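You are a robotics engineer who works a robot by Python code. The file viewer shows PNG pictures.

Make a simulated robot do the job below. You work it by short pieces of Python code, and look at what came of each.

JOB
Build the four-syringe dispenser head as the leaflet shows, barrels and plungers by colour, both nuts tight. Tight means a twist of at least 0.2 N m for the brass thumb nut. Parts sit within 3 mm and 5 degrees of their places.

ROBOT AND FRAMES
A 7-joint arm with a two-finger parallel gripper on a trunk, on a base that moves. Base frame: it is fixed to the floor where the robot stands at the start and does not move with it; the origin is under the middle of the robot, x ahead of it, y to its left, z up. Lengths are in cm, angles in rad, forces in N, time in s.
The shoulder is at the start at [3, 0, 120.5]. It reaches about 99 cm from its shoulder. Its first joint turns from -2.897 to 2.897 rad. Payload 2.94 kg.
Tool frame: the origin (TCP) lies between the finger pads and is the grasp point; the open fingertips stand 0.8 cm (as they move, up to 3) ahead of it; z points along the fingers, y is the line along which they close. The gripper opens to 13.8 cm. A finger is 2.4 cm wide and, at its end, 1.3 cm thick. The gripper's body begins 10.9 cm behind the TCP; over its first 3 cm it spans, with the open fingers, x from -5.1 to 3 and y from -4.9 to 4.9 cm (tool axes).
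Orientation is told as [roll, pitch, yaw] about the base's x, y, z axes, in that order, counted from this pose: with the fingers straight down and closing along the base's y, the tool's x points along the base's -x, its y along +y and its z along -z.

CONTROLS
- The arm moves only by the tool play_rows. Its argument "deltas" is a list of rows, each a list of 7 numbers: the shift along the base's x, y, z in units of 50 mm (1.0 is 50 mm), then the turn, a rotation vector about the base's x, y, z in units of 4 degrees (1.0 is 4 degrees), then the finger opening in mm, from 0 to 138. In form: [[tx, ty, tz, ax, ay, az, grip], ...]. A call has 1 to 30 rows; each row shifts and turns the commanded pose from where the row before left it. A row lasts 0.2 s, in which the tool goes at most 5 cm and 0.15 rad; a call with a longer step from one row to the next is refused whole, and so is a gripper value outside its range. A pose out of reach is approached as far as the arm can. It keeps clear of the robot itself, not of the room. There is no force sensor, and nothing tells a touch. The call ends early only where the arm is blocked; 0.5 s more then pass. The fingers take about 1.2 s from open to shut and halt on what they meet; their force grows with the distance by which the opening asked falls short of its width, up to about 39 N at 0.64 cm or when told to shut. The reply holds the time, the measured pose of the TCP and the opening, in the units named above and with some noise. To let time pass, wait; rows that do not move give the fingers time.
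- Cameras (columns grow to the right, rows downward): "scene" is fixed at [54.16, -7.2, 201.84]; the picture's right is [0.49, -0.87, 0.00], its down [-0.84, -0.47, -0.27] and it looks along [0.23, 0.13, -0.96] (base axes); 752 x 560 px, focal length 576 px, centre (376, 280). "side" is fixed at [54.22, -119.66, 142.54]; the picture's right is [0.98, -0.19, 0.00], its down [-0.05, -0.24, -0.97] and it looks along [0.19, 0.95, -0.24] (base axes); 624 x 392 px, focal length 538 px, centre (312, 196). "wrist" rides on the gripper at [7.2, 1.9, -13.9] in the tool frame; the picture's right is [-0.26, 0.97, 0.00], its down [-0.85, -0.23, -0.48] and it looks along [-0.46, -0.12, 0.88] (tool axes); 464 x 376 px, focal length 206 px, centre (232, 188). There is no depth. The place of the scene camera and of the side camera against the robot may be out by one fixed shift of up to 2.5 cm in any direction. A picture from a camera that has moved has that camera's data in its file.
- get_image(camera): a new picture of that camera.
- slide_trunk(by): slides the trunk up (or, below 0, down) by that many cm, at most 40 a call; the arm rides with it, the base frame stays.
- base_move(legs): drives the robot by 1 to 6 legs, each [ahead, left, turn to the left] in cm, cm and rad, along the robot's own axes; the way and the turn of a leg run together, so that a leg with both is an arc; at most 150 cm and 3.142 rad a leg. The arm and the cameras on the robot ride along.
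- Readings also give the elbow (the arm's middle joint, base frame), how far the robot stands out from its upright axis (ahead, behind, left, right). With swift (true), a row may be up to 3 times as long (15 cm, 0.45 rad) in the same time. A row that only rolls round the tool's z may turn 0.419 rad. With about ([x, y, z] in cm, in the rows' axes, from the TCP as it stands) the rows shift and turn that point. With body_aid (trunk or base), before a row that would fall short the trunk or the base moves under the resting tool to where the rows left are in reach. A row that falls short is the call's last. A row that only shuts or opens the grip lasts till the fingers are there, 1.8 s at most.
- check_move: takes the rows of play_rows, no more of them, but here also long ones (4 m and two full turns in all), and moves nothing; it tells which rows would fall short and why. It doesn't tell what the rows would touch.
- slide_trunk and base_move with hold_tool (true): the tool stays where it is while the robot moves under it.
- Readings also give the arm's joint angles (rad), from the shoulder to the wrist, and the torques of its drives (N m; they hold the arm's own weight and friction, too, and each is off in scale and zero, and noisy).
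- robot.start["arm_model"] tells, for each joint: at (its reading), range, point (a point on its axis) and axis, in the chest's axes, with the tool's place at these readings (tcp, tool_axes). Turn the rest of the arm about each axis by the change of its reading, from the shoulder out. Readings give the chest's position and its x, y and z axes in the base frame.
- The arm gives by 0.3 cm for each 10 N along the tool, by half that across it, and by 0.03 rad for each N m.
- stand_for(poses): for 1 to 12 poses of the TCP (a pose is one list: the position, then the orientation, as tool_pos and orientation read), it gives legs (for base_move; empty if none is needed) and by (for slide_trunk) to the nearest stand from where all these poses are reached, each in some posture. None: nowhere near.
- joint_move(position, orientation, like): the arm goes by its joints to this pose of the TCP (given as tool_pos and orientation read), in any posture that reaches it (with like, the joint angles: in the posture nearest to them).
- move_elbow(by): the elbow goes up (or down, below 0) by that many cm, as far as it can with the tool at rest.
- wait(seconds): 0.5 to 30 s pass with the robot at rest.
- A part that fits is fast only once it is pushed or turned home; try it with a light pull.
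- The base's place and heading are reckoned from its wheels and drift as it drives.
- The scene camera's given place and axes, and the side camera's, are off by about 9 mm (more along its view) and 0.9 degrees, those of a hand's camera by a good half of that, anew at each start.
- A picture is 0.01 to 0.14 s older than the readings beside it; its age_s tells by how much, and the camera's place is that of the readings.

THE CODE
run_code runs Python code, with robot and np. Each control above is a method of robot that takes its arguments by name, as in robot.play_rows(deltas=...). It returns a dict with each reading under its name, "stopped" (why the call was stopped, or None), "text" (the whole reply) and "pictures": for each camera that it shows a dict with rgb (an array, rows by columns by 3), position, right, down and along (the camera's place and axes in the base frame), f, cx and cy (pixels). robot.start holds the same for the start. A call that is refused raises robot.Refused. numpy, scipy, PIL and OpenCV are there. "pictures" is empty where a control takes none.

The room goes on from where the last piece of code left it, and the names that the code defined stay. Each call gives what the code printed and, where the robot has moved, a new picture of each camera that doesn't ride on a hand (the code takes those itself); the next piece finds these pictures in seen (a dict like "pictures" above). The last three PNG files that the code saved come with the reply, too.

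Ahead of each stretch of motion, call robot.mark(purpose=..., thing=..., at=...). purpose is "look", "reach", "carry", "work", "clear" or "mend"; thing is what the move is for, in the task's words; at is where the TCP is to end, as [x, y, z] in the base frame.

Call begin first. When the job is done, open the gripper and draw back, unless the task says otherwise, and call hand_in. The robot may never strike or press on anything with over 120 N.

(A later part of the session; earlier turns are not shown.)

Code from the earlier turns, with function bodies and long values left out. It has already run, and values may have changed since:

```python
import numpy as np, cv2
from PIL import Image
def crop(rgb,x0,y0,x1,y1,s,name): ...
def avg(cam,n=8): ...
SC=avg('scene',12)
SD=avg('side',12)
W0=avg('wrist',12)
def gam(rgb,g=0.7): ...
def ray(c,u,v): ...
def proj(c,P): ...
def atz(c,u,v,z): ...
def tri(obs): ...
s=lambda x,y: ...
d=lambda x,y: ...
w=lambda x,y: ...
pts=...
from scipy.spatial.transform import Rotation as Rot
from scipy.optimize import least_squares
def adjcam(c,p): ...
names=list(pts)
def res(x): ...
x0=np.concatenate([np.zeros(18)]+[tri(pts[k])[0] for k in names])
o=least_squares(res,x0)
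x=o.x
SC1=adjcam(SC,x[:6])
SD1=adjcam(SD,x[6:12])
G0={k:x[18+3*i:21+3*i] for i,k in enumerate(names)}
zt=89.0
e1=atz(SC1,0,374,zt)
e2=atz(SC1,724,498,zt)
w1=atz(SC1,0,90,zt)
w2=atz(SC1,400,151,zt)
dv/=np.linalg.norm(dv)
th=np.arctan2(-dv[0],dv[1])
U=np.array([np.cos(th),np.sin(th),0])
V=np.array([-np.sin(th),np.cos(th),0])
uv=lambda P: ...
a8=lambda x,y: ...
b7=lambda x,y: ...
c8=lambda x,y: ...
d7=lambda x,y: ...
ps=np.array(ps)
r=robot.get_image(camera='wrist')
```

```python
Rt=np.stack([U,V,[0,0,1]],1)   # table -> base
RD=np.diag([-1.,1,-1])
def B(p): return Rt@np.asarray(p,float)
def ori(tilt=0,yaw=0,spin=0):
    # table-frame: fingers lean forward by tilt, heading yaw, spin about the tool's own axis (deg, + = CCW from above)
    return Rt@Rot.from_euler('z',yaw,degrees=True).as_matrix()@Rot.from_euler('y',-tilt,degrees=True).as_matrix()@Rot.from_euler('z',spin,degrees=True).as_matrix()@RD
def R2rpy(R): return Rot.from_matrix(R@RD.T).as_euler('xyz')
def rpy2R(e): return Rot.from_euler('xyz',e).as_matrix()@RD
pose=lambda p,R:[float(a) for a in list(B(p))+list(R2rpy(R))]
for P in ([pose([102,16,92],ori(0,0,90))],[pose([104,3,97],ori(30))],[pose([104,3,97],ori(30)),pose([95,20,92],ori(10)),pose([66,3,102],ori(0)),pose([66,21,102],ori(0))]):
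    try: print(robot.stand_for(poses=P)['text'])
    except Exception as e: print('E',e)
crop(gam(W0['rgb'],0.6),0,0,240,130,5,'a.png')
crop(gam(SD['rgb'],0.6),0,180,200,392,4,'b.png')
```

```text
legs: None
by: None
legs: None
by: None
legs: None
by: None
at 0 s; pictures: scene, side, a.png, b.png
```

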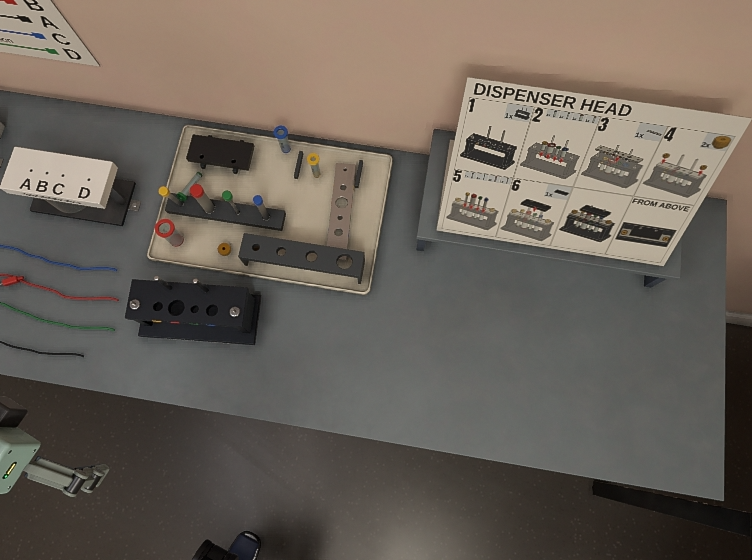

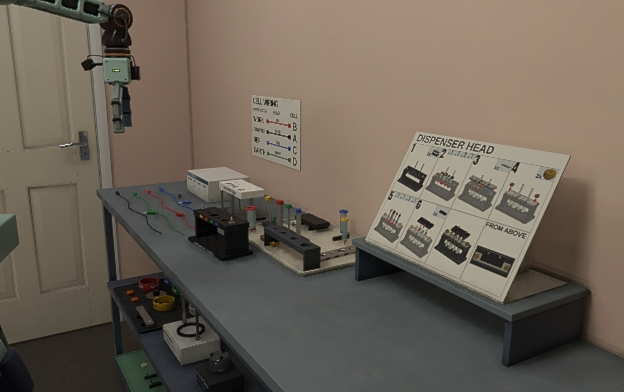

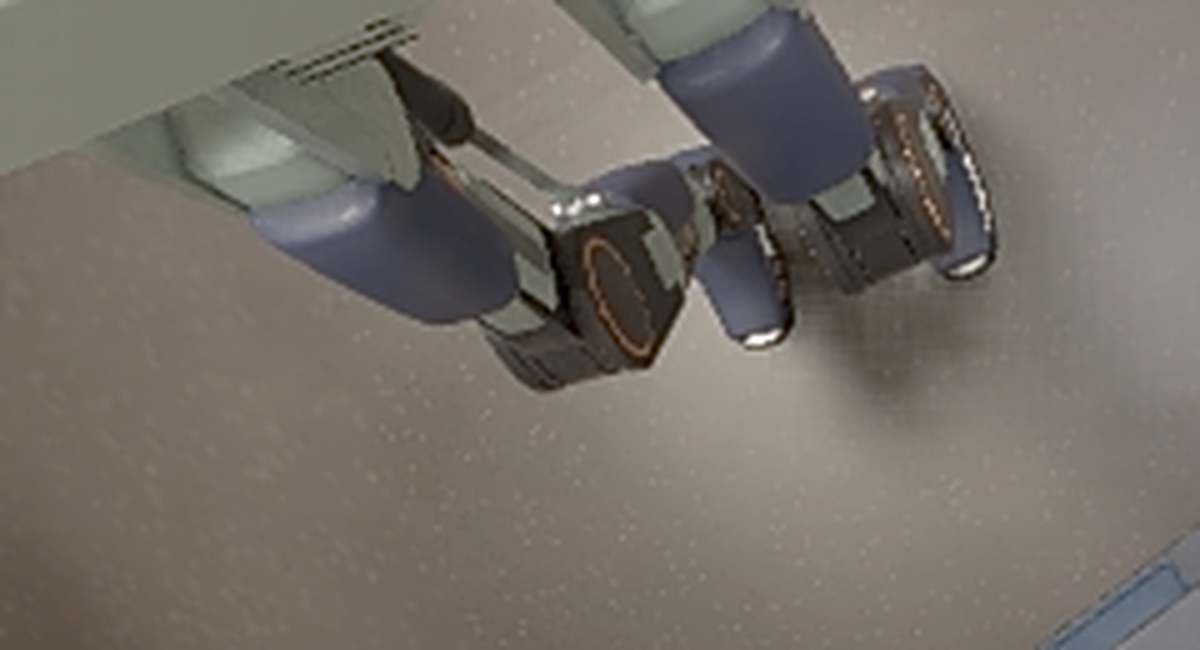

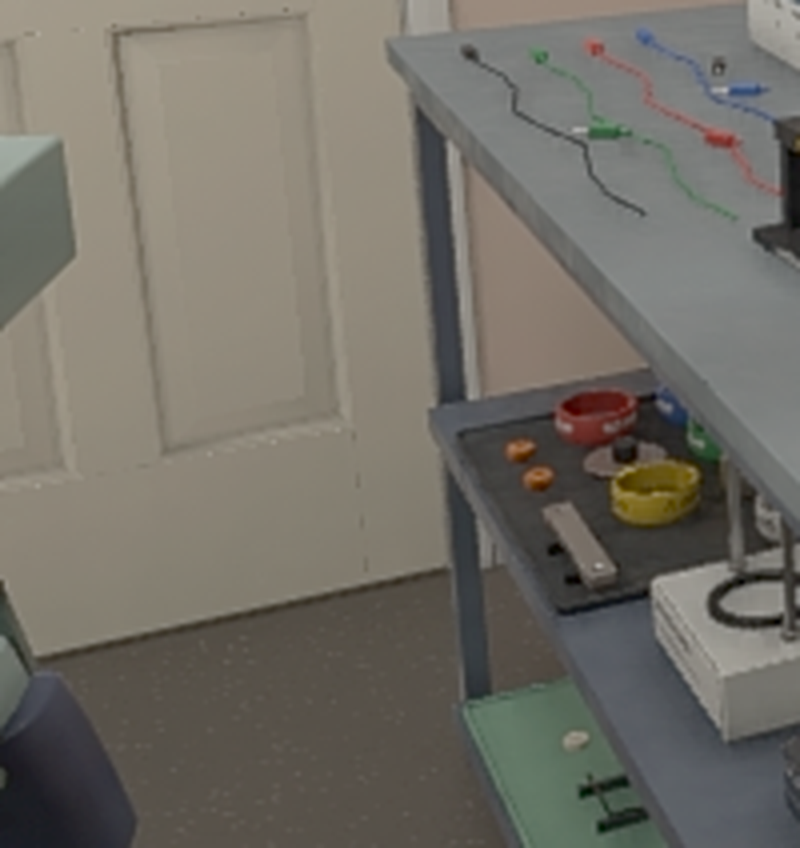

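```python
def stand(P):
    r=robot.stand_for(poses=P)
    if r['legs'] is None: return None
    x=np.array([0.31,-0.09]);h=0.002
    for a,l,t in r['legs']:
        c=Rot.from_euler('z',h+t/2).as_matrix()[:2,:2]; x=x+c@[a,l]*(np.sinc(t/2/np.pi)); h+=t
    return r['legs'],r['by'],uv(np.r_[x,0])[:2],round(np.degrees(h),1)
for u,t in [(70,0),(78,0),(82,0),(86,0),(88,0),(90,0),(92,0),(95,0),(104,40),(104,45),(104,50),(104,60)]:
    print(u,t,stand([pose([u,8,94],ori(t))]))
```

```text
70 0 ([[15.0, 0.0, 0.0]], 0.0, array([14.36, -5.3 ]), np.float64(0.1))
78 0 ([[15.0, 15.0, 0.0]], 0.0, array([19.47,  8.81]), np.float64(0.1))
82 0 ([[15.0, 15.0, 0.0]], 0.0, array([19.47,  8.81]), np.float64(0.1))
86 0 ([[15.0, 15.0, 0.0]], 0.0, array([19.47,  8.81]), np.float64(0.1))
88 0 ([[15.0, 15.0, 0.0]], 0.0, array([19.47,  8.81]), np.float64(0.1))
90 0 None
92 0 None
95 0 None
104 40 ([[15.0, 15.0, 0.0]], 0.0, array([19.47,  8.81]), np.float64(0.1))
104 45 ([[15.0, 15.0, 0.0]], 0.0, array([19.47,  8.81]), np.float64(0.1))
104 50 ([[15.0, 15.0, 0.0]], -10.0, array([19.47,  8.81]), np.float64(0.1))
104 60 ([[15.0, 15.0, 0.0]], -10.0, array([19.47,  8.81]), np.float64(0.1))
at 0 s; pictures: scene, side
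```

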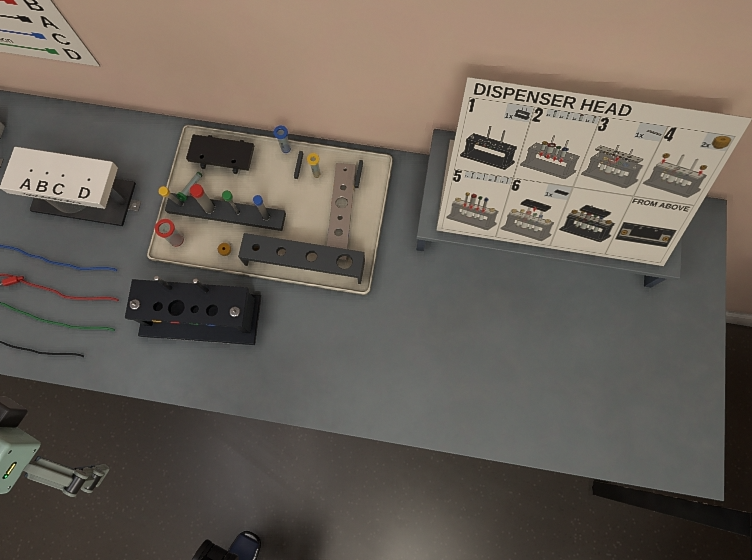

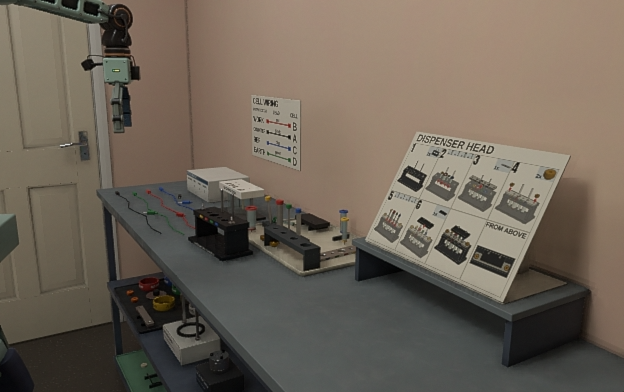

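```python
tb=B([20.0,12,0]); leg=[float(tb[0]-0.31),float(tb[1]+0.09),0.0]; print(leg)
robot.mark(purpose='reach',thing='red barrel',at=[float(a) for a in B([81.9,20.7,98])])
LAST=robot.base_move(legs=[leg]); print(LAST['text'])
VIEWS=[]
def snap(tag,n=6):
    c=avg('wrist',n); c['tag']=tag; c['tool_pos']=np.array(LAST['tool_pos']); c['R']=rpy2R(LAST['orientation']); c['grip']=LAST['gripper_width']; c['q']=np.array(LAST['joint angles']); c['chest']=np.array(LAST['chest position'])
    VIEWS.append(c); return c
def show(c,name='a.png',box=None,s=3,g=0.7):
    h,w=c['rgb'].shape[:2]; box=box or (0,0,w,h); crop(gam(c['rgb'],g),*box,s,name)
c=snap('v0'); show(c)
print(c['position'],c['R'].T@(c['position']-c['tool_pos']),c['R'].T@c['right'],c['R'].T@c['down'],c['R'].T@c['along'])
```

```text
[14.375612574714998, 18.209955389166186, 0.0]
time: 3.2
tool_pos: [48.42, 46.39, 125.34]
orientation: [0.0, -0.002, 0.005]
gripper_width: 13.79
joint angles: [-1.068, 0.115, -0.37, 1.66, 0.042, 1.374, 0.691]
joint torques: [0.18, -11.53, -0.28, -8.74, -0.05, -0.15, -0.11]
elbow: [21.64, 23.65, 155.85]
trunk travel left (down, up): [-42.5, 2.8]
robot x, y, heading: [14.38, 18.43, 0.007]
stands out: [39.5, 28.3, 37.5, 28.3]
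chest position: [13.98, 17.95, 120.64]
chest axes: [[1.0, 0.0028, 0.0003], [-0.0028, 1.0, 0.0002], [-0.0003, -0.0002, 1.0]]
[ 41.23  48.38 139.41] [  7.15   2.03 -14.08] [-0.26  0.97  0.  ] [-0.85 -0.23 -0.47] [-0.46 -0.12  0.88]
at 3 s; pictures: scene, side, a.png
```

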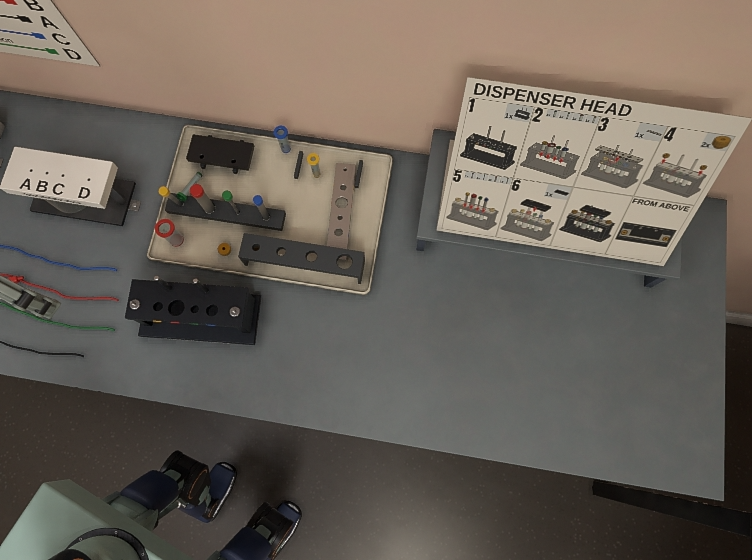

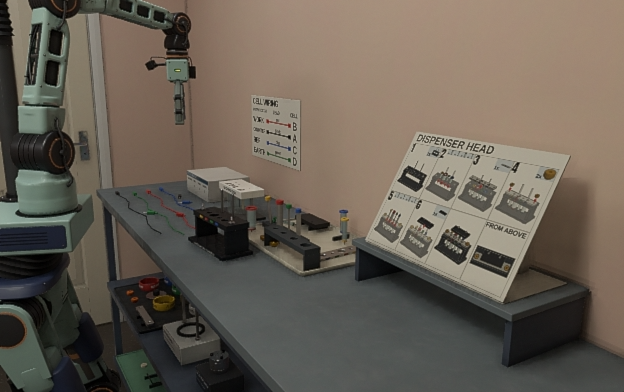

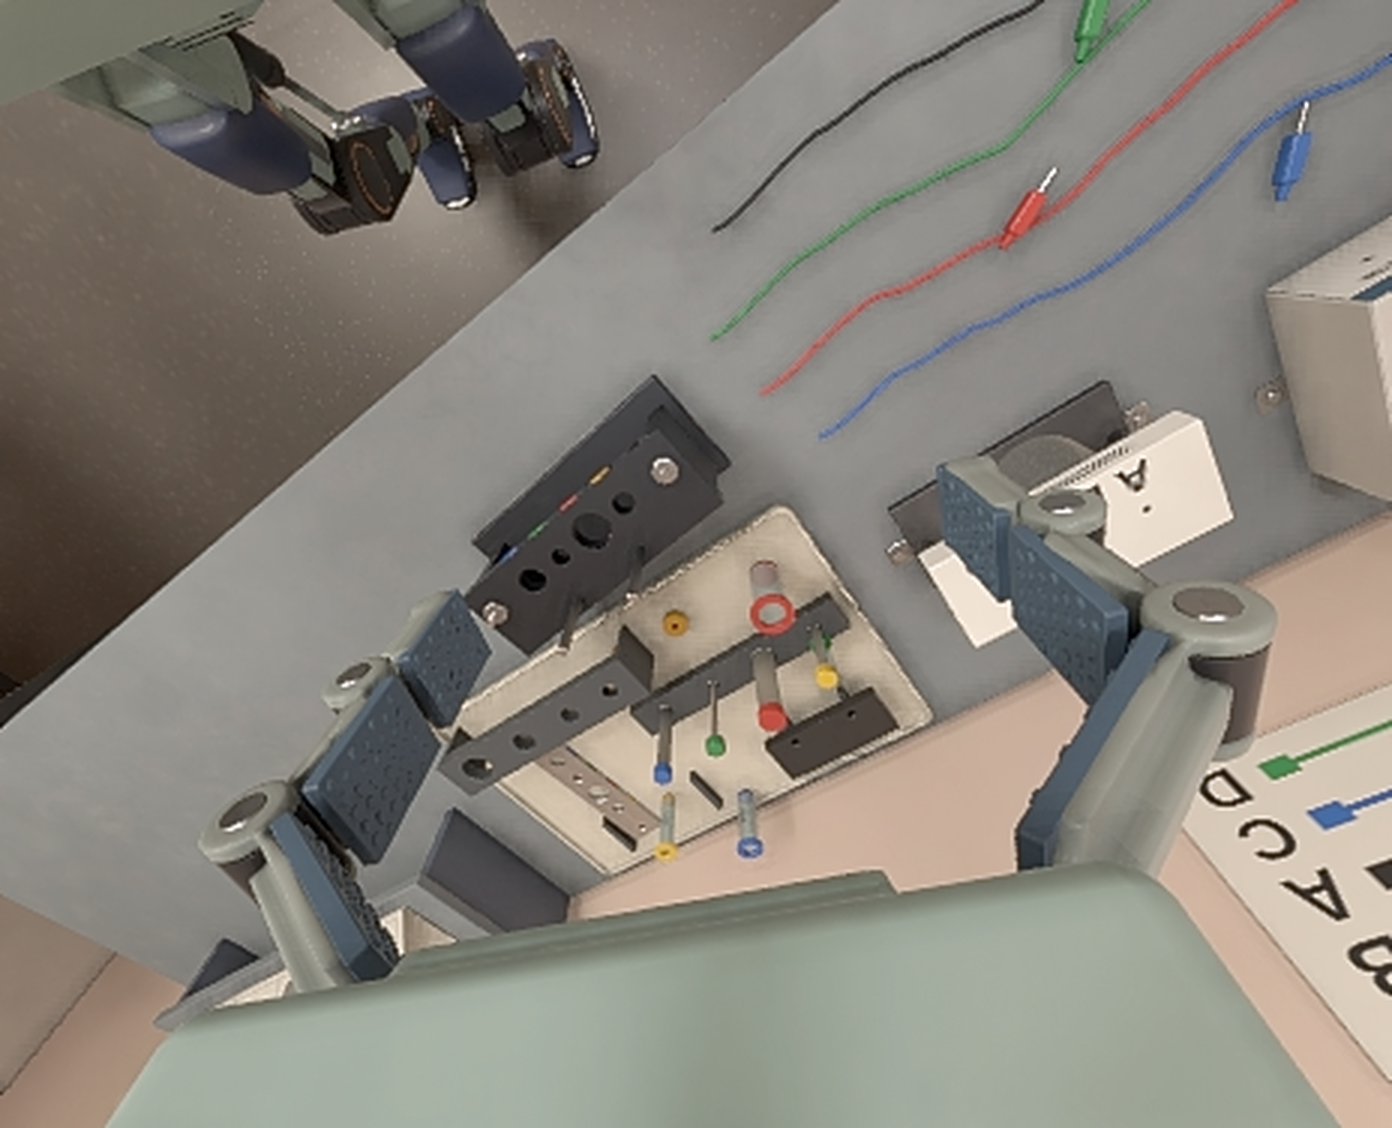

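```python
from scipy.spatial.transform import Slerp
from scipy.interpolate import PchipInterpolator
CMD={'p':np.array(LAST['tool_pos'],float),'R':rpy2R(LAST['orientation']),'g':138.0}
def plan(wps,speed=15.,wspeed=0.55,minrows=2,ease=True,cmd=None):
    """wps: list of (table pos, R or None, grip mm or None). speed cm/s, wspeed rad/s. Smooth path through all."""
    cmd=cmd or CMD
    P=[cmd['p']];Rs=[cmd['R']];Gs=[cmd['g']];T=[0.]
    for w_ in wps:
        p,R,g=w_[:3]; sp=w_[3] if len(w_)>3 else speed
        p=P[-1] if p is None else B(p); R=Rs[-1] if R is None else R; g=Gs[-1] if g is None else g
        ang=Rot.from_matrix(R@Rs[-1].T).magnitude()
        T.append(T[-1]+max(np.linalg.norm(p-P[-1])/sp,ang/wspeed,0.05)); P.append(p);Rs.append(R);Gs.append(g)
    T=np.array(T);P=np.array(P)
    Pt=P@Rt
    fp=PchipInterpolator(T,Pt) if len(T)>2 else (lambda t:np.array([np.interp(t,T,Pt[:,i]) for i in range(3)]).T)
    sl=Slerp(T,Rot.from_matrix(Rs))
    n=max(minrows,int(np.ceil(T[-1]/0.2))+(2 if ease else 0))
    while True:
        w_=np.ones(n)
        if ease and n>=4: w_[0]=w_[-1]=0.35; w_[1]=w_[-2]=0.75
        ts=np.r_[0,np.cumsum(w_)]/w_.sum()*T[-1]; ts=np.clip(ts,0,T[-1])
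        pp=fp(ts)@Rt.T; rr=sl(ts); gg=np.interp(ts,T,Gs)
        dp=np.diff(pp,axis=0); dr=(rr[1:]*rr[:-1].inv()).as_rotvec()
        if np.linalg.norm(dp,axis=1).max()<4.9 and np.linalg.norm(dr,axis=1).max()<0.146: break
        n+=1
    rows=np.c_[dp/5,dr/np.radians(4),gg[1:]]
    return rows.tolist(),{'p':P[-1].copy(),'R':Rs[-1].copy(),'g':float(Gs[-1])}
def state():
    p=uv(np.array(LAST['tool_pos'])); R=rpy2R(LAST['orientation'])
    print('t',LAST['time'],'tcp',p,'cmd',uv(CMD['p']),'rot err deg',np.degrees(Rt.T@Rot.from_matrix(R@CMD['R'].T).as_rotvec()),'grip',LAST['gripper_width'],'stopped',LAST['stopped'])
    print('  q',LAST['joint angles'],'tau',LAST['joint torques'],'chest',LAST['chest position'],'elbow',uv(np.array(LAST['elbow'])))
def play(rows,end=None,quiet=False,**kw):
    global LAST,CMD
    for i in range(0,len(rows),30):
        LAST=robot.play_rows(deltas=rows[i:i+30],**kw)
        if LAST['stopped']:
            print('STOPPED',LAST['text']); CMD={'p':np.array(LAST['tool_pos'],float),'R':rpy2R(LAST['orientation']),'g':rows[min(i+29,len(rows)-1)][6]}; return False
    if end: CMD=end
    if not quiet: state()
    return True
def go(wps,quiet=False,**kw):
    rows,end=plan(wps,**kw); return play(rows,end,quiet)
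def chk(wps,**kw):
    rows,end=plan(wps,**kw); 
    if len(rows)>30:
        # merge rows for the check
        k=int(np.ceil(len(rows)/30)); a=np.array(rows); out=[]
        for i in range(0,len(a),k):
            b=a[i:i+k]; r=Rot.identity()
            for x in b: r=Rot.from_rotvec(x[3:6]*np.radians(4))*r
            out.append(list(b[:,:3].sum(0))+list(r.as_rotvec()/np.radians(4))+[b[-1,6]])
        rows=np.array(out).tolist()
    print(len(rows),robot.check_move(deltas=rows)['text'])
def grip(g,quiet=False):
    e=dict(CMD); e['g']=float(g); return play([[0,0,0,0,0,0,float(g)]],e,quiet)
def mark(purpose,thing,p): robot.mark(purpose=purpose,thing=thing,at=[round(float(a),1) for a in B(p)])
mark('reach','red barrel',[81.9,20.7,98.3])
go([([67,23,112],ori(0),55)],speed=18)
c=snap('v1'); show(c)
print(c['position'],c['R'].T@(c['position']-c['tool_pos']))
print(LAST['pictures'].keys())
```

```text
t 5.1 tcp [ 67.04  22.8  112.05] cmd [ 67.  23. 112.] rot err deg [ 0.12  0.29 -0.19] grip 5.52 stopped None
  q [-0.881, 0.333, -0.342, 1.775, 0.129, 1.059, 0.15] tau [-0.44, -14.32, -1.19, -7.98, -0.1, -0.05, -0.11] chest [14.02, 18.0, 120.64] elbow [ 35.45  17.62 153.42]
[ 47.93  43.9  126.2 ] [  7.06   2.05 -14.11]
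dict_keys([])
at 5 s; pictures: scene, side, a.png
```

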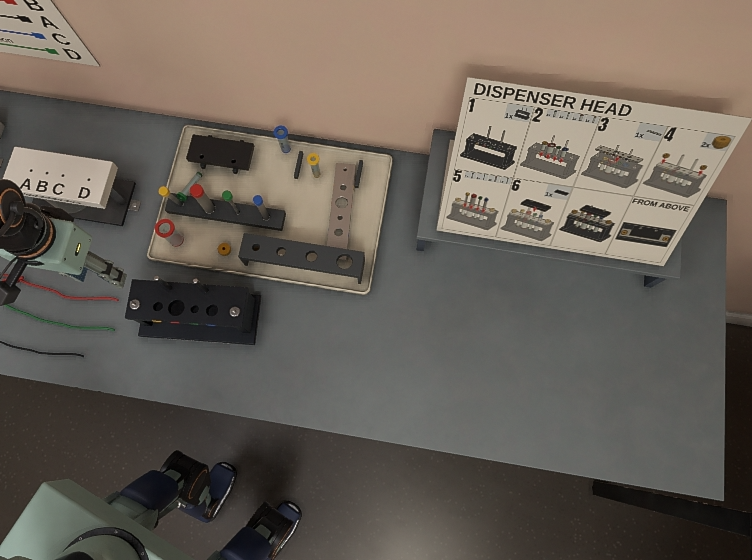

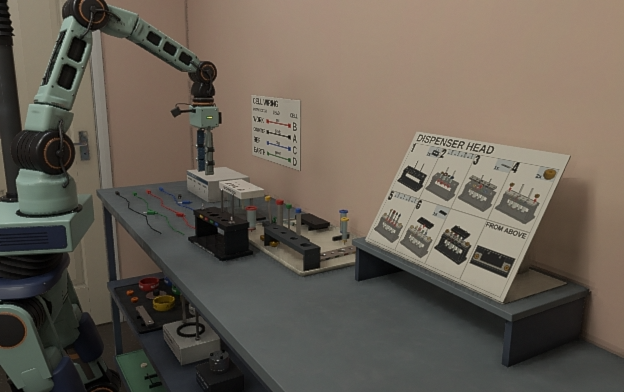

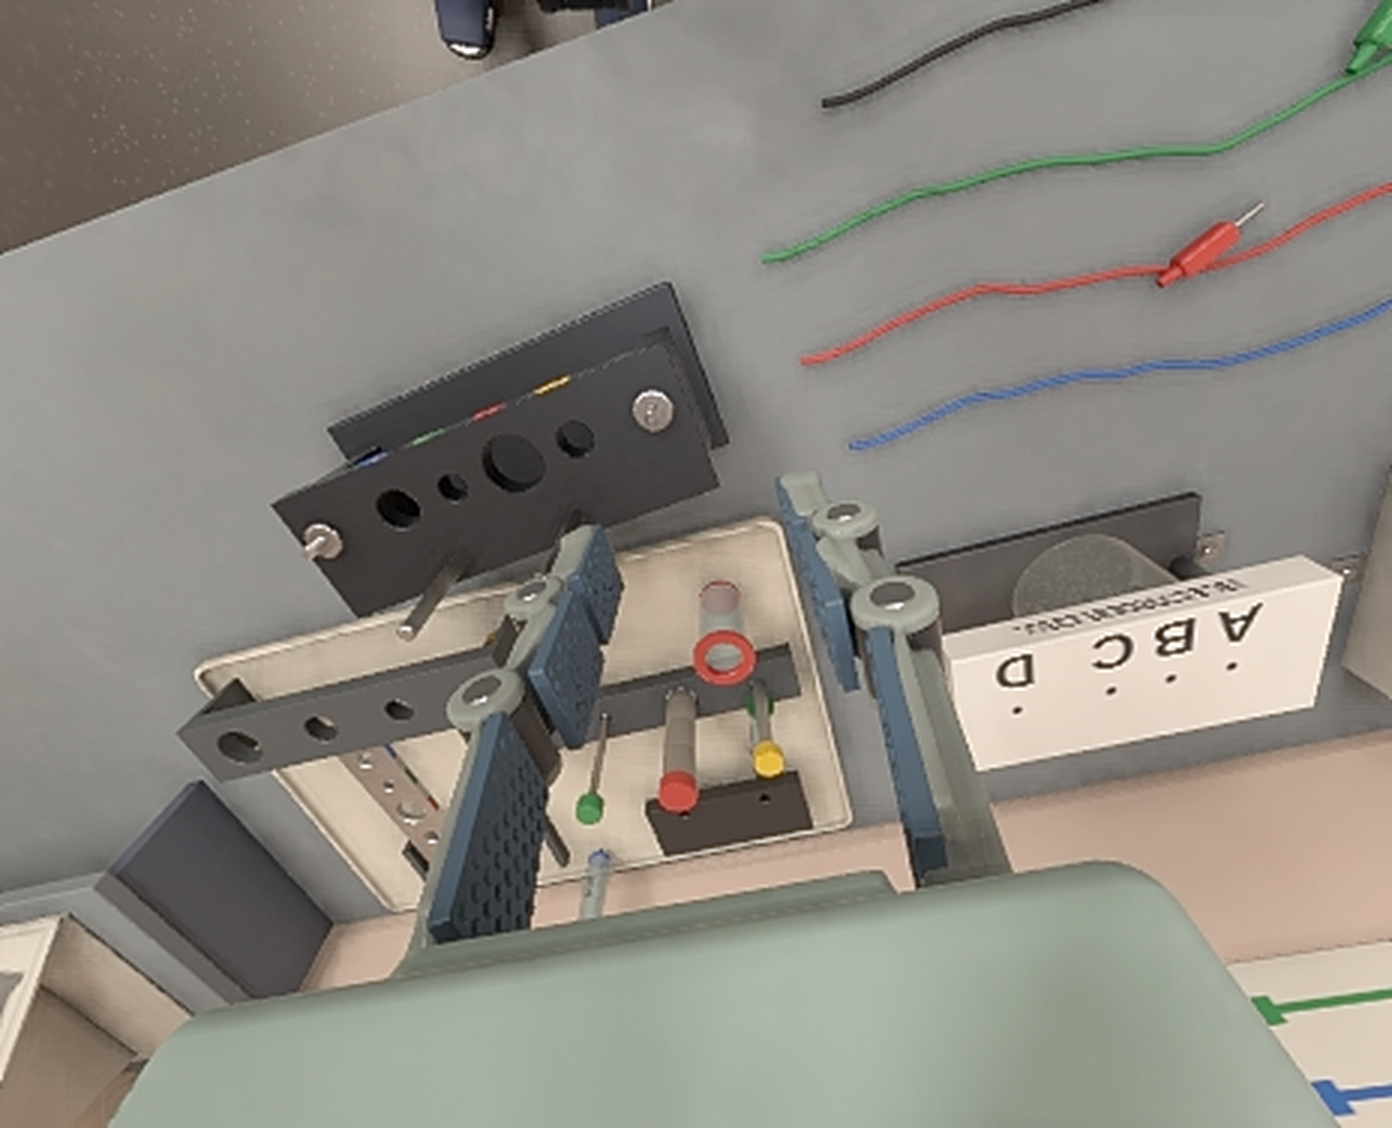

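```python
SCv1=avg('scene',8);SDv1=avg('side',8)
go([([81.3,20.7,104],ori(0),55)],speed=15)
c=snap('v2'); show(c)
SCv2=avg('scene',8);SDv2=avg('side',8)
for c in VIEWS: 
    M=np.stack([c['right'],c['down'],c['along']],1)
    print(c['R'].T@(c['position']-c['tool_pos']),np.degrees(Rot.from_matrix(c['R'].T@M).as_rotvec()))
c=W0;R=rpy2R(robot.start['orientation']);M=np.stack([c['right'],c['down'],c['along']],1);print(R.T@(c['position']-robot.start['tool_pos']),np.degrees(Rot.from_matrix(R.T@M).as_rotvec()))
crop(gam(SDv2['rgb']),200,90,340,270,6,'b.png')
```

```text
t 7.1 tcp [ 81.33  20.74 103.77] cmd [ 81.3  20.7 104. ] rot err deg [ 0.    0.17 -0.3 ] grip 5.52 stopped None
  q [-0.691, 0.784, -0.311, 1.285, 0.246, 1.115, 0.014] tau [-0.67, -21.19, -1.8, -7.99, -0.04, -0.06, -0.2] chest [14.03, 18.0, 120.66] elbow [ 48.68  19.5  143.83]
[  7.15   2.03 -14.08] [-19.83 -25.95 102.77]
[  7.06   2.05 -14.11] [-19.9  -25.99 102.8 ]
[  7.13   1.93 -14.14] [-19.91 -25.82 102.8 ]
[  7.22   2.02 -14.11] [-19.93 -25.86 102.85]
at 7 s; pictures: scene, side, a.png, b.png
```

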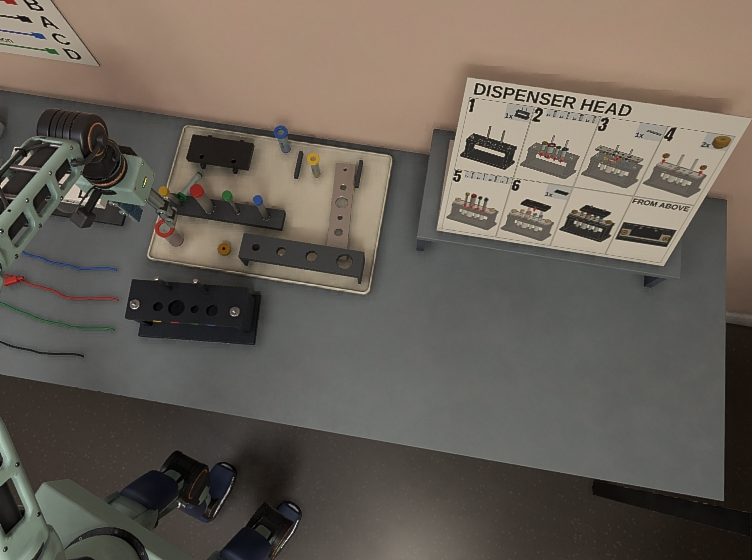

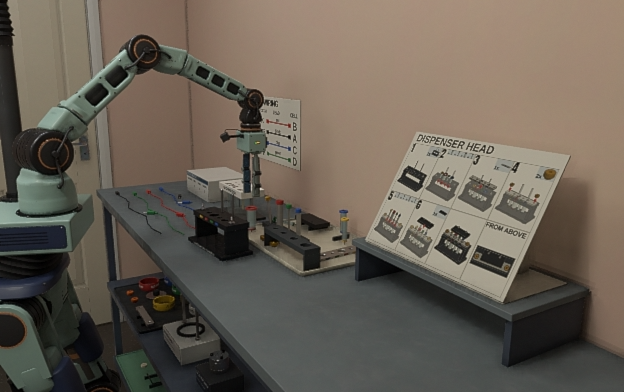

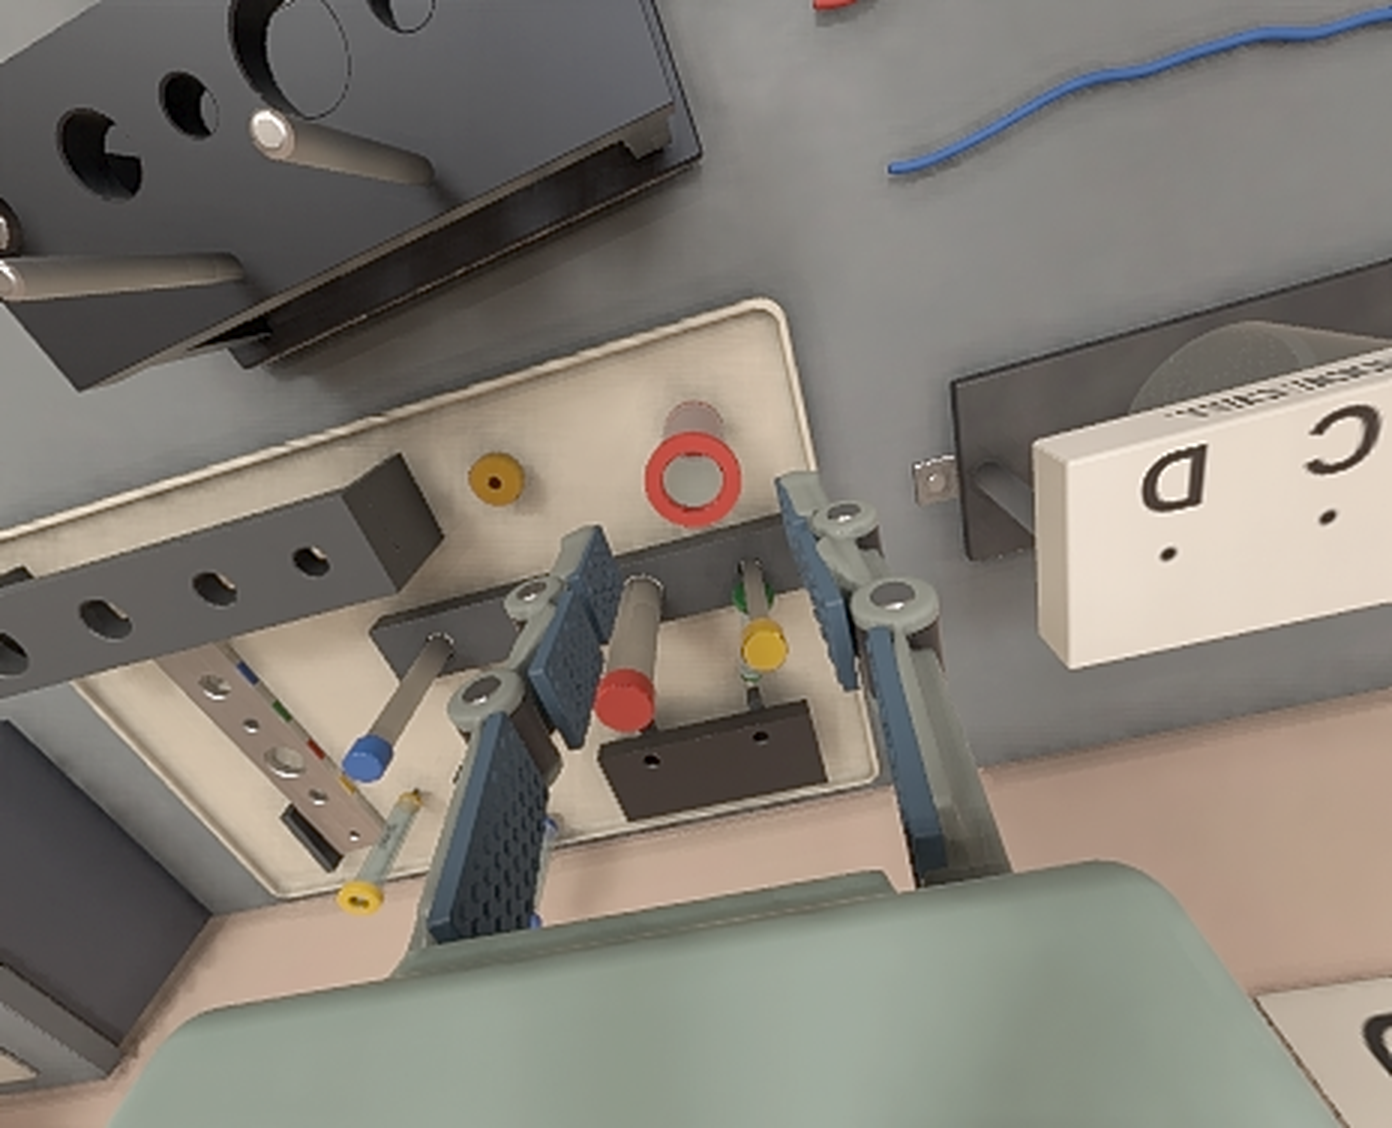

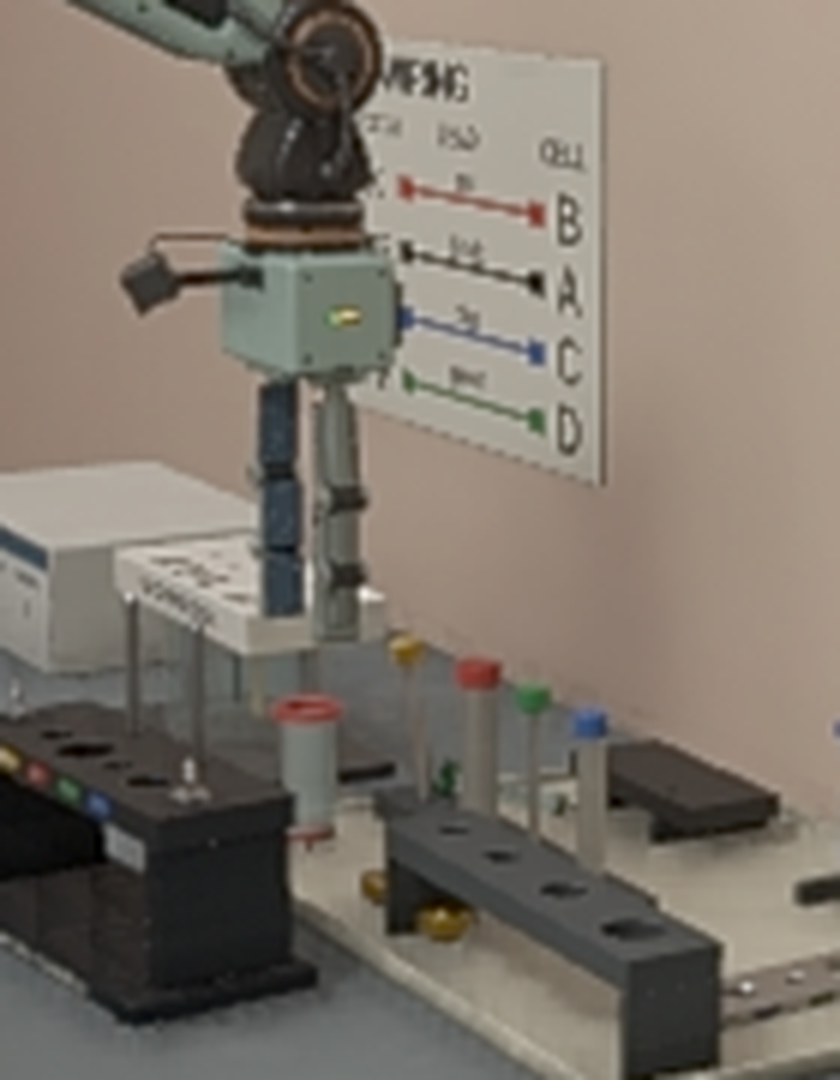

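```python
from scipy.ndimage import map_coordinates, gaussian_filter
import scipy.sparse as sp
def tcam(c):
    # camera in table frame: (pos, M[cols right,down,along], f,cx,cy)
    M=Rt.T@np.stack([c['right'],c['down'],c['along']],1); u_,_,v_=np.linalg.svd(M)
    return dict(p=Rt.T@c['position'],M=u_@v_,f=c['f'],cx=c['cx'],cy=c['cy'],img=c['f32'],rgb=c['rgb'])
def pj(k,P):
    d=(np.asarray(P,float)-k['p'])@k['M']; return np.stack([k['cx']+k['f']*d[...,0]/d[...,2],k['cy']+k['f']*d[...,1]/d[...,2]],-1)
def bp(k,x,y,z):
    d=k['M']@np.array([(x-k['cx'])/k['f'],(y-k['cy'])/k['f'],1]); return k['p']+d*(z-k['p'][2])/d[2]
rv=lambda r:Rot.from_rotvec(r).as_matrix()
def loc(k,e):   # perturb in own axes
    q=dict(k); q['p']=k['p']+k['M']@e[:3]; q['M']=k['M']@rv(e[3:6]); return q
def glob(k,e):
    q=dict(k); q['p']=k['p']+e[:3]; q['M']=rv(e[3:6])@k['M']; return q
# given camera in tool frame (mean)
CT_p=np.mean([c['R'].T@(c['position']-c['tool_pos']) for c in VIEWS],0)
CT_M=Rot.from_matrix([c['R'].T@np.stack([c['right'],c['down'],c['along']],1) for c in VIEWS]).mean().as_matrix()
K0={'sc':tcam(SC),'sd':tcam(SD),'w0':tcam(W0)}
for c in VIEWS: K0[c['tag']]=tcam(c)
OB={}
def ob(cam,s,x0,y0,**kw):
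    for n,(x,y) in kw.items(): OB.setdefault(n,{})[cam]=(x0+x/s,y0+y/s)
for n,o in pts.items():
    for c,x,y in o: OB.setdefault(n,{})[{id(SC):'sc',id(SD):'sd',id(W0):'w0'}[id(c)]]=(x,y)
for n in('trayc','nut2'): OB.pop(n)
ob('sc',8,140,115,phL=(494,332),phR=(748,370)); ob('sc',7,230,115,rack2=(358,956),rack3=(571,989))
ob('v0',3,0,0,holeY=(623,503),holeR=(592,529),holeG=(561,556),holeB=(532,579),redB=(771,613),nut1=(675,624),yelP=(826,677),redP=(771,717),grnP=(715,746),bluP=(662,774),yelB=(666,852),blueB=(750,847),rack1=(610,689),rack2=(570,714),rack3=(524,741),rack4=(477,766),phL=(851,714),phR=(795,741),plateR=(598,791),rodR=(565,647),rodL=(633,597))
ob('v1',3,0,0,holeY=(575,438),holeR=(514,462),holeG=(452,486),holeB=(398,508),redB=(724,657),yelP=(768,762),redP=(678,794),grnP=(589,811),rack2=(399,709),rack3=(320,727),rack4=(239,745),phL=(765,798),rodR=(405,632),plateR=(411,810),studR=(309,551),studL=(652,413))
ob('v2',3,0,0,holeG=(189,105),holeB=(99,154),redB=(693,480),nut1=(494,482),yelP=(765,650),redP=(624,706),bluP=(365,763),yelB=(360,899),rack1=(310,561),rack2=(214,588),rack3=(105,618),phL=(760,737),phR=(652,761),rodL=(268,133),plateR=(286,760))
class Par:
    def __init__(s): s.v={};s.prior={}
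    def add(s,n,val,sig=None,mu=None):
        s.v[n]=np.atleast_1d(np.array(val,float))
        if sig is not None: s.prior[n]=(s.v[n].copy() if mu is None else np.atleast_1d(np.array(mu,float)),np.array(sig,float))
    def solve(s,fn,free=None,loss='soft_l1',nfev=30,cov=False):
        free=list(free or s.v); sz=[len(s.v[n]) for n in free]; ix=np.r_[0,np.cumsum(sz)]
        def un(x):
            d=dict(s.v)
            for i,n in enumerate(free): d[n]=x[ix[i]:ix[i+1]]
            return d
        def f(x):
            d=un(x); r=fn(d)
            if loss!='linear': r=np.sign(r)*np.sqrt(np.log1p((r/1.5)**2))*1.5
            return np.concatenate([r]+[(d[n]-s.prior[n][0])/s.prior[n][1] for n in free if n in s.prior])
        o=least_squares(f,np.concatenate([s.v[n] for n in free]),max_nfev=nfev,x_scale='jac')
        s.v=un(o.x); C=np.sqrt(np.abs(np.diag(np.linalg.pinv(o.jac.T@o.jac)))); s.sd={n:C[ix[i]:ix[i+1]] for i,n in enumerate(free)}
        return o
PA=Par()
PA.add('mount',np.zeros(6),[.3,.3,.4,.006,.006,.006]); PA.add('e_sc',np.zeros(6),[2,2,2,.012,.012,.012]); PA.add('e_sd',np.zeros(6),[2,2,2,.012,.012,.012]); PA.add('e_w0',np.zeros(6),[.4,.4,.05,.001,.001,.005])
for c in VIEWS: PA.add('e_'+c['tag'],np.zeros(6),[.04]*3+[.001]*3)
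def cam(d,n):
    k=K0[n]
    if n not in('sc','sd'): k=loc(k,d['mount'])
    return glob(k,d['e_'+n])
for n in OB:
    PA.add(n,uv(G0[n]) if n in G0 else bp(glob(K0['sc'],np.r_[Rt.T@[1.69,.12,-1.98],0,0,0]),*OB[n]['sc'],92))
def f_pts(d):
    ks={n:cam(d,n) for n in K0}
    return np.concatenate([(pj(ks[c],d[n])-xy)/0.4 for n in OB for c,xy in OB[n].items()])
o=PA.solve(f_pts); print(np.sqrt(np.mean(f_pts(PA.v)**2))*0.4)
np.set_printoptions(precision=3)
for n in PA.v: print(n,PA.v[n],PA.sd[n])
show(VIEWS[2],'a.png',(170,130,330,260),8)
show(VIEWS[1],'b.png',(80,80,260,220),7,0.55)
```

```text
0.29774986384364327
mount [ 0.106 -0.135 -0.289  0.003 -0.002  0.005] [0.222 0.248 0.354 0.003 0.003 0.004]
e_sc [ 1.937 -1.421 -1.791  0.005  0.004  0.003] [0.59  0.646 0.585 0.005 0.005 0.004]
e_sd [ 1.711 -2.22  -1.764  0.001 -0.008  0.001] [0.836 0.856 0.911 0.005 0.004 0.005]
e_w0 [-0.212 -0.277  0.006 -0.     0.    -0.001] [0.142 0.141 0.048 0.001 0.001 0.002]
e_v0 [ 0.007  0.007  0.016  0.    -0.001 -0.   ] [0.038 0.039 0.038 0.001 0.001 0.001]
e_v1 [ 0.005 -0.005 -0.048  0.     0.001 -0.   ] [0.036 0.036 0.036 0.001 0.001 0.001]
e_v2 [-0.011  0.002  0.03  -0.    -0.    -0.   ] [0.038 0.037 0.038 0.001 0.001 0.001]
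rodL [ 70.223  15.724 104.289] [0.235 0.232 0.379]
rodR [ 70.879   8.982 104.248] [0.248 0.244 0.387]
studL [65.921 21.299 99.132] [0.236 0.234 0.401]
studR [67.808  2.914 99.073] [0.256 0.265 0.4  ]
redB [81.887 20.571 95.944] [0.246 0.228 0.4  ]
blueB [105.924   2.832  95.745] [0.317 0.281 0.432]
yelB [101.135  -4.822  95.853] [0.305 0.288 0.418]
yelP [88.417 21.597 98.513] [0.26  0.228 0.4  ]
redP [89.636 15.421 98.464] [0.261 0.236 0.398]
grnP [89.627  9.427 98.312] [0.268 0.248 0.402]
bluP [89.657  3.418 98.377] [0.269 0.259 0.399]
nut1 [81.564 10.467 89.416] [0.257 0.249 0.417]
holeR [66.809 13.803 97.237] [0.241 0.241 0.391]
holeB [67.429  7.192 97.27 ] [0.246 0.249 0.385]
holeY [66.46  17.148 97.334] [0.238 0.237 0.392]
holeG [67.14  10.362 97.242] [0.241 0.244 0.384]
rack4 [ 81.612 -14.573  93.778] [0.293 0.297 0.421]
rack1 [81.627  2.903 93.806] [0.261 0.258 0.401]
plateR [ 95.814 -11.09   88.537] [0.309 0.3   0.433]
phL [100.266  19.448  90.732] [0.314 0.244 0.441]
phR [100.367  12.664  90.624] [0.309 0.255 0.437]
rack2 [81.652 -2.094 93.806] [0.269 0.27  0.407]
rack3 [81.683 -8.128 93.738] [0.28  0.285 0.412]
at 7 s; pictures: a.png, b.png
```

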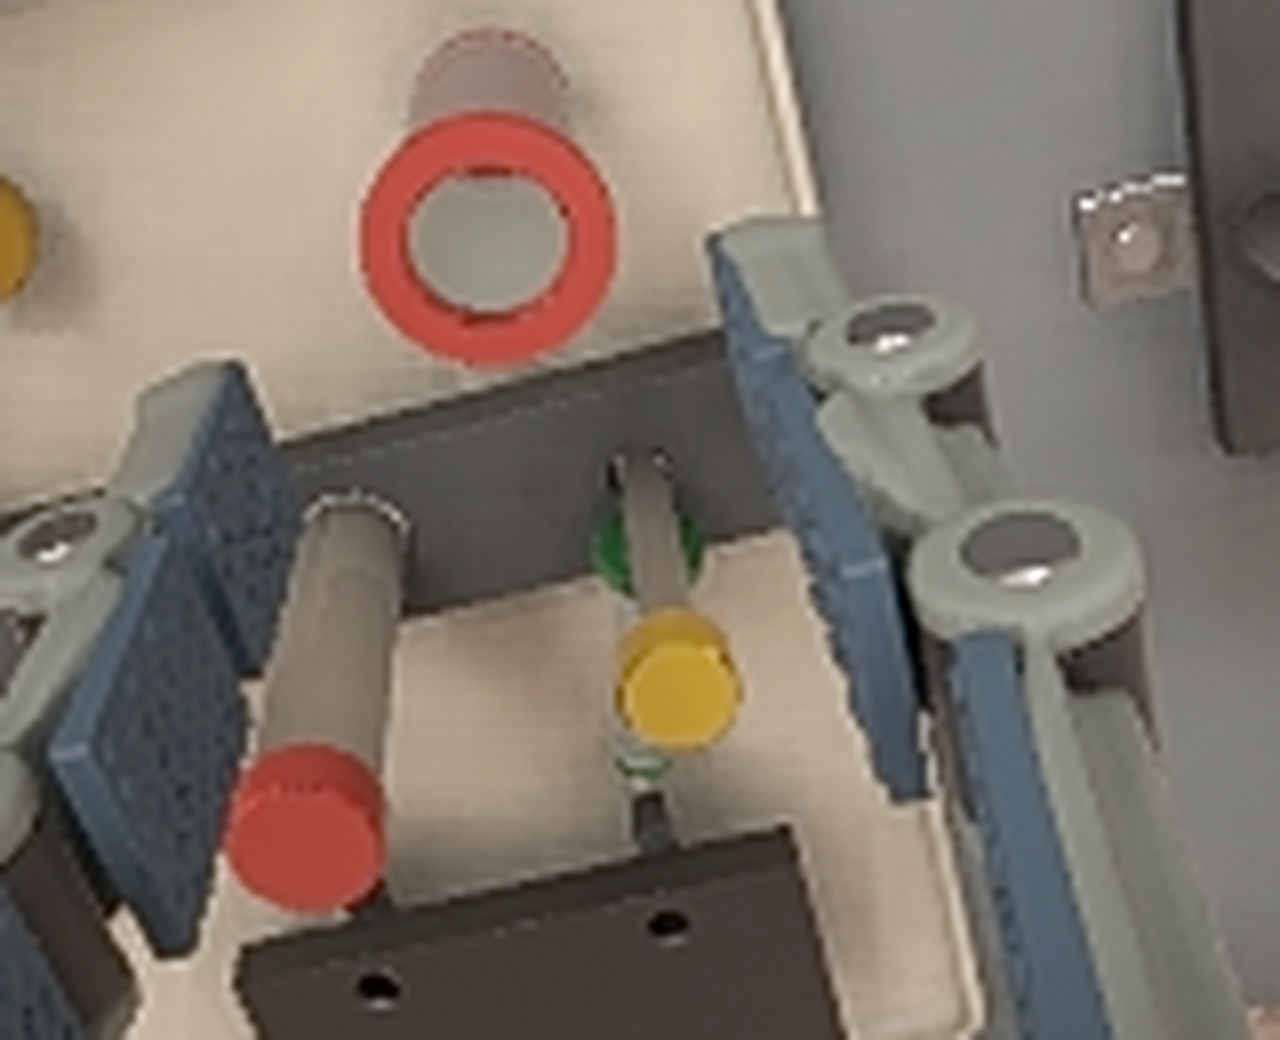

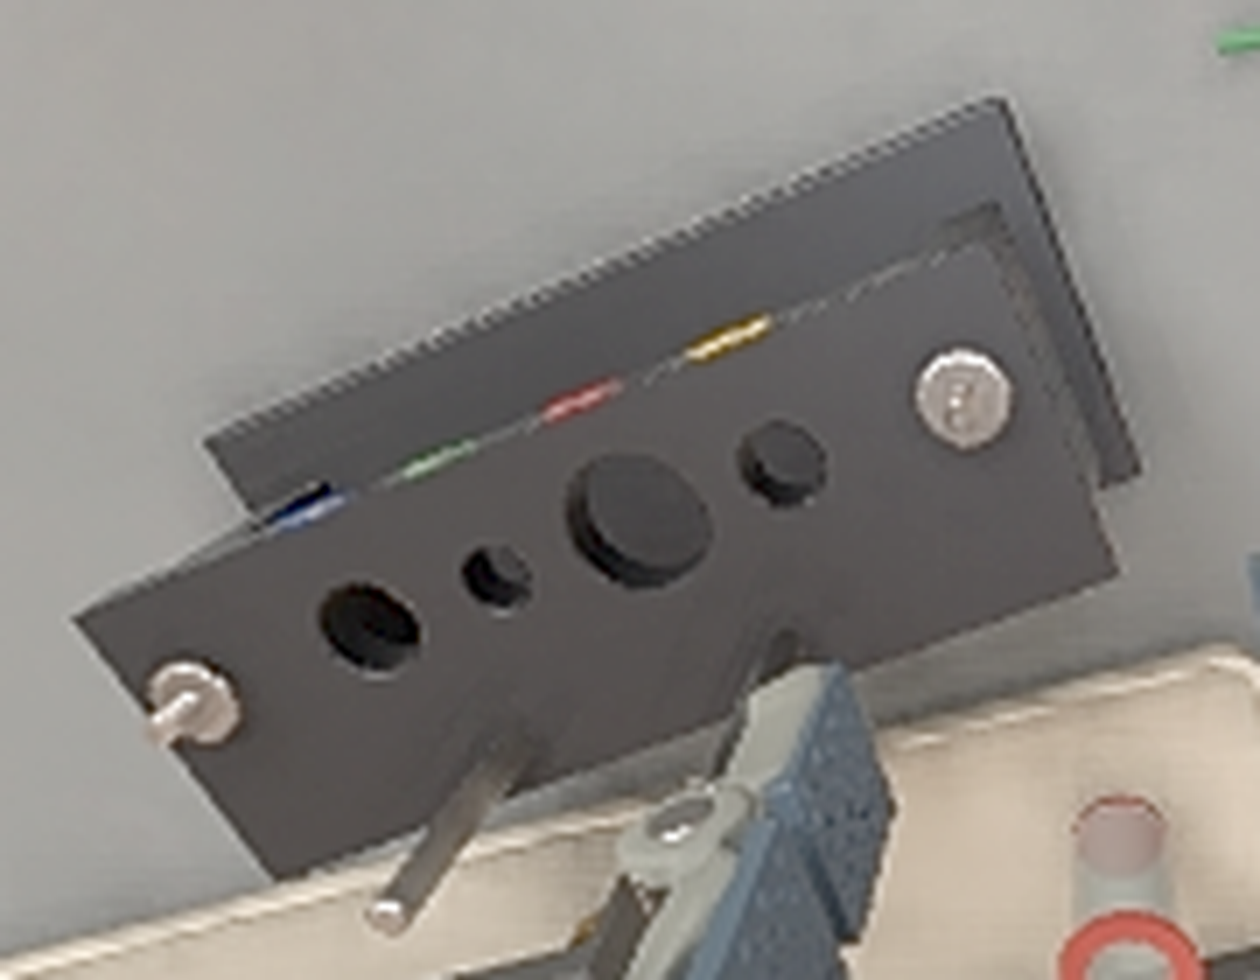

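```python
def grid(k,box,s,name=None,g=0.6,step=5,draw=None):
    x0,y0,x1,y1=box
    im=cv2.resize(gam(k['rgb'],g)[y0:y1,x0:x1],None,fx=s,fy=s,interpolation=cv2.INTER_CUBIC)
    if draw:
        for pts_,col in draw:
            for x,y in np.reshape(pts_,(-1,2)):
                if abs(x)<1e4 and abs(y)<1e4: cv2.circle(im,(int(round(((x-x0)*s-.5)*4)),int(round(((y-y0)*s-.5)*4))),5,col,-1,cv2.LINE_AA,2)
    if name: Image.fromarray(im).save(name)
    return im
def hcat(ims,name):
    h=max(i.shape[0] for i in ims); Image.fromarray(np.hstack([np.pad(i,((0,h-i.shape[0]),(0,6),(0,0))) for i in ims])).save(name)
hcat([grid(K0['v0'],(90,185,175,300),9),grid(K0['v0'],(300,145,385,260),9)],'a.png')
hcat([grid(K0['v2'],(160,165,220,260),11),grid(K0['v2'],(245,145,305,240),11)],'b.png')
def toolcam(d):
    return loc(dict(p=CT_p,M=CT_M,f=205.5,cx=232.,cy=188.),d['mount'])
kt=toolcam(PA.v); print(kt['p'],CT_p)
def bpy(k,x,y,yy):
    d=k['M']@np.array([(x-k['cx'])/k['f'],(y-k['cy'])/k['f'],1]); return k['p']+d*(yy-k['p'][1])/d[1]
def bpx(k,x,y,xx):
    d=k['M']@np.array([(x-k['cx'])/k['f'],(y-k['cy'])/k['f'],1]); return k['p']+d*(xx-k['p'][0])/d[0]
for p,yy in [((312.7,155.3),6.9),((153.3,197.7),-6.9),((163.3,216.7),-6.9),((258.4,159.75),2.76),((200.1,175.5),-2.76)]: print(bpy(kt,*p,yy),bp(kt,*p,0.8 if abs(yy)>5 else 2.8))
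```

```text
[  7.332   2.172 -14.302] [  7.112   2.002 -14.111]
[0.426 6.9   1.253] [0.627 6.762 0.8  ]
[ 0.288 -6.9    1.131] [ 0.439 -6.705  0.8  ]
[-1.808 -6.9    1.111] [-1.624 -6.717  0.8  ]
[0.265 2.76  3.66 ] [0.604 2.732 2.8  ]
[ 0.486 -2.76   2.939] [ 0.541 -2.72   2.8  ]
at 7 s; pictures: a.png, b.png
```

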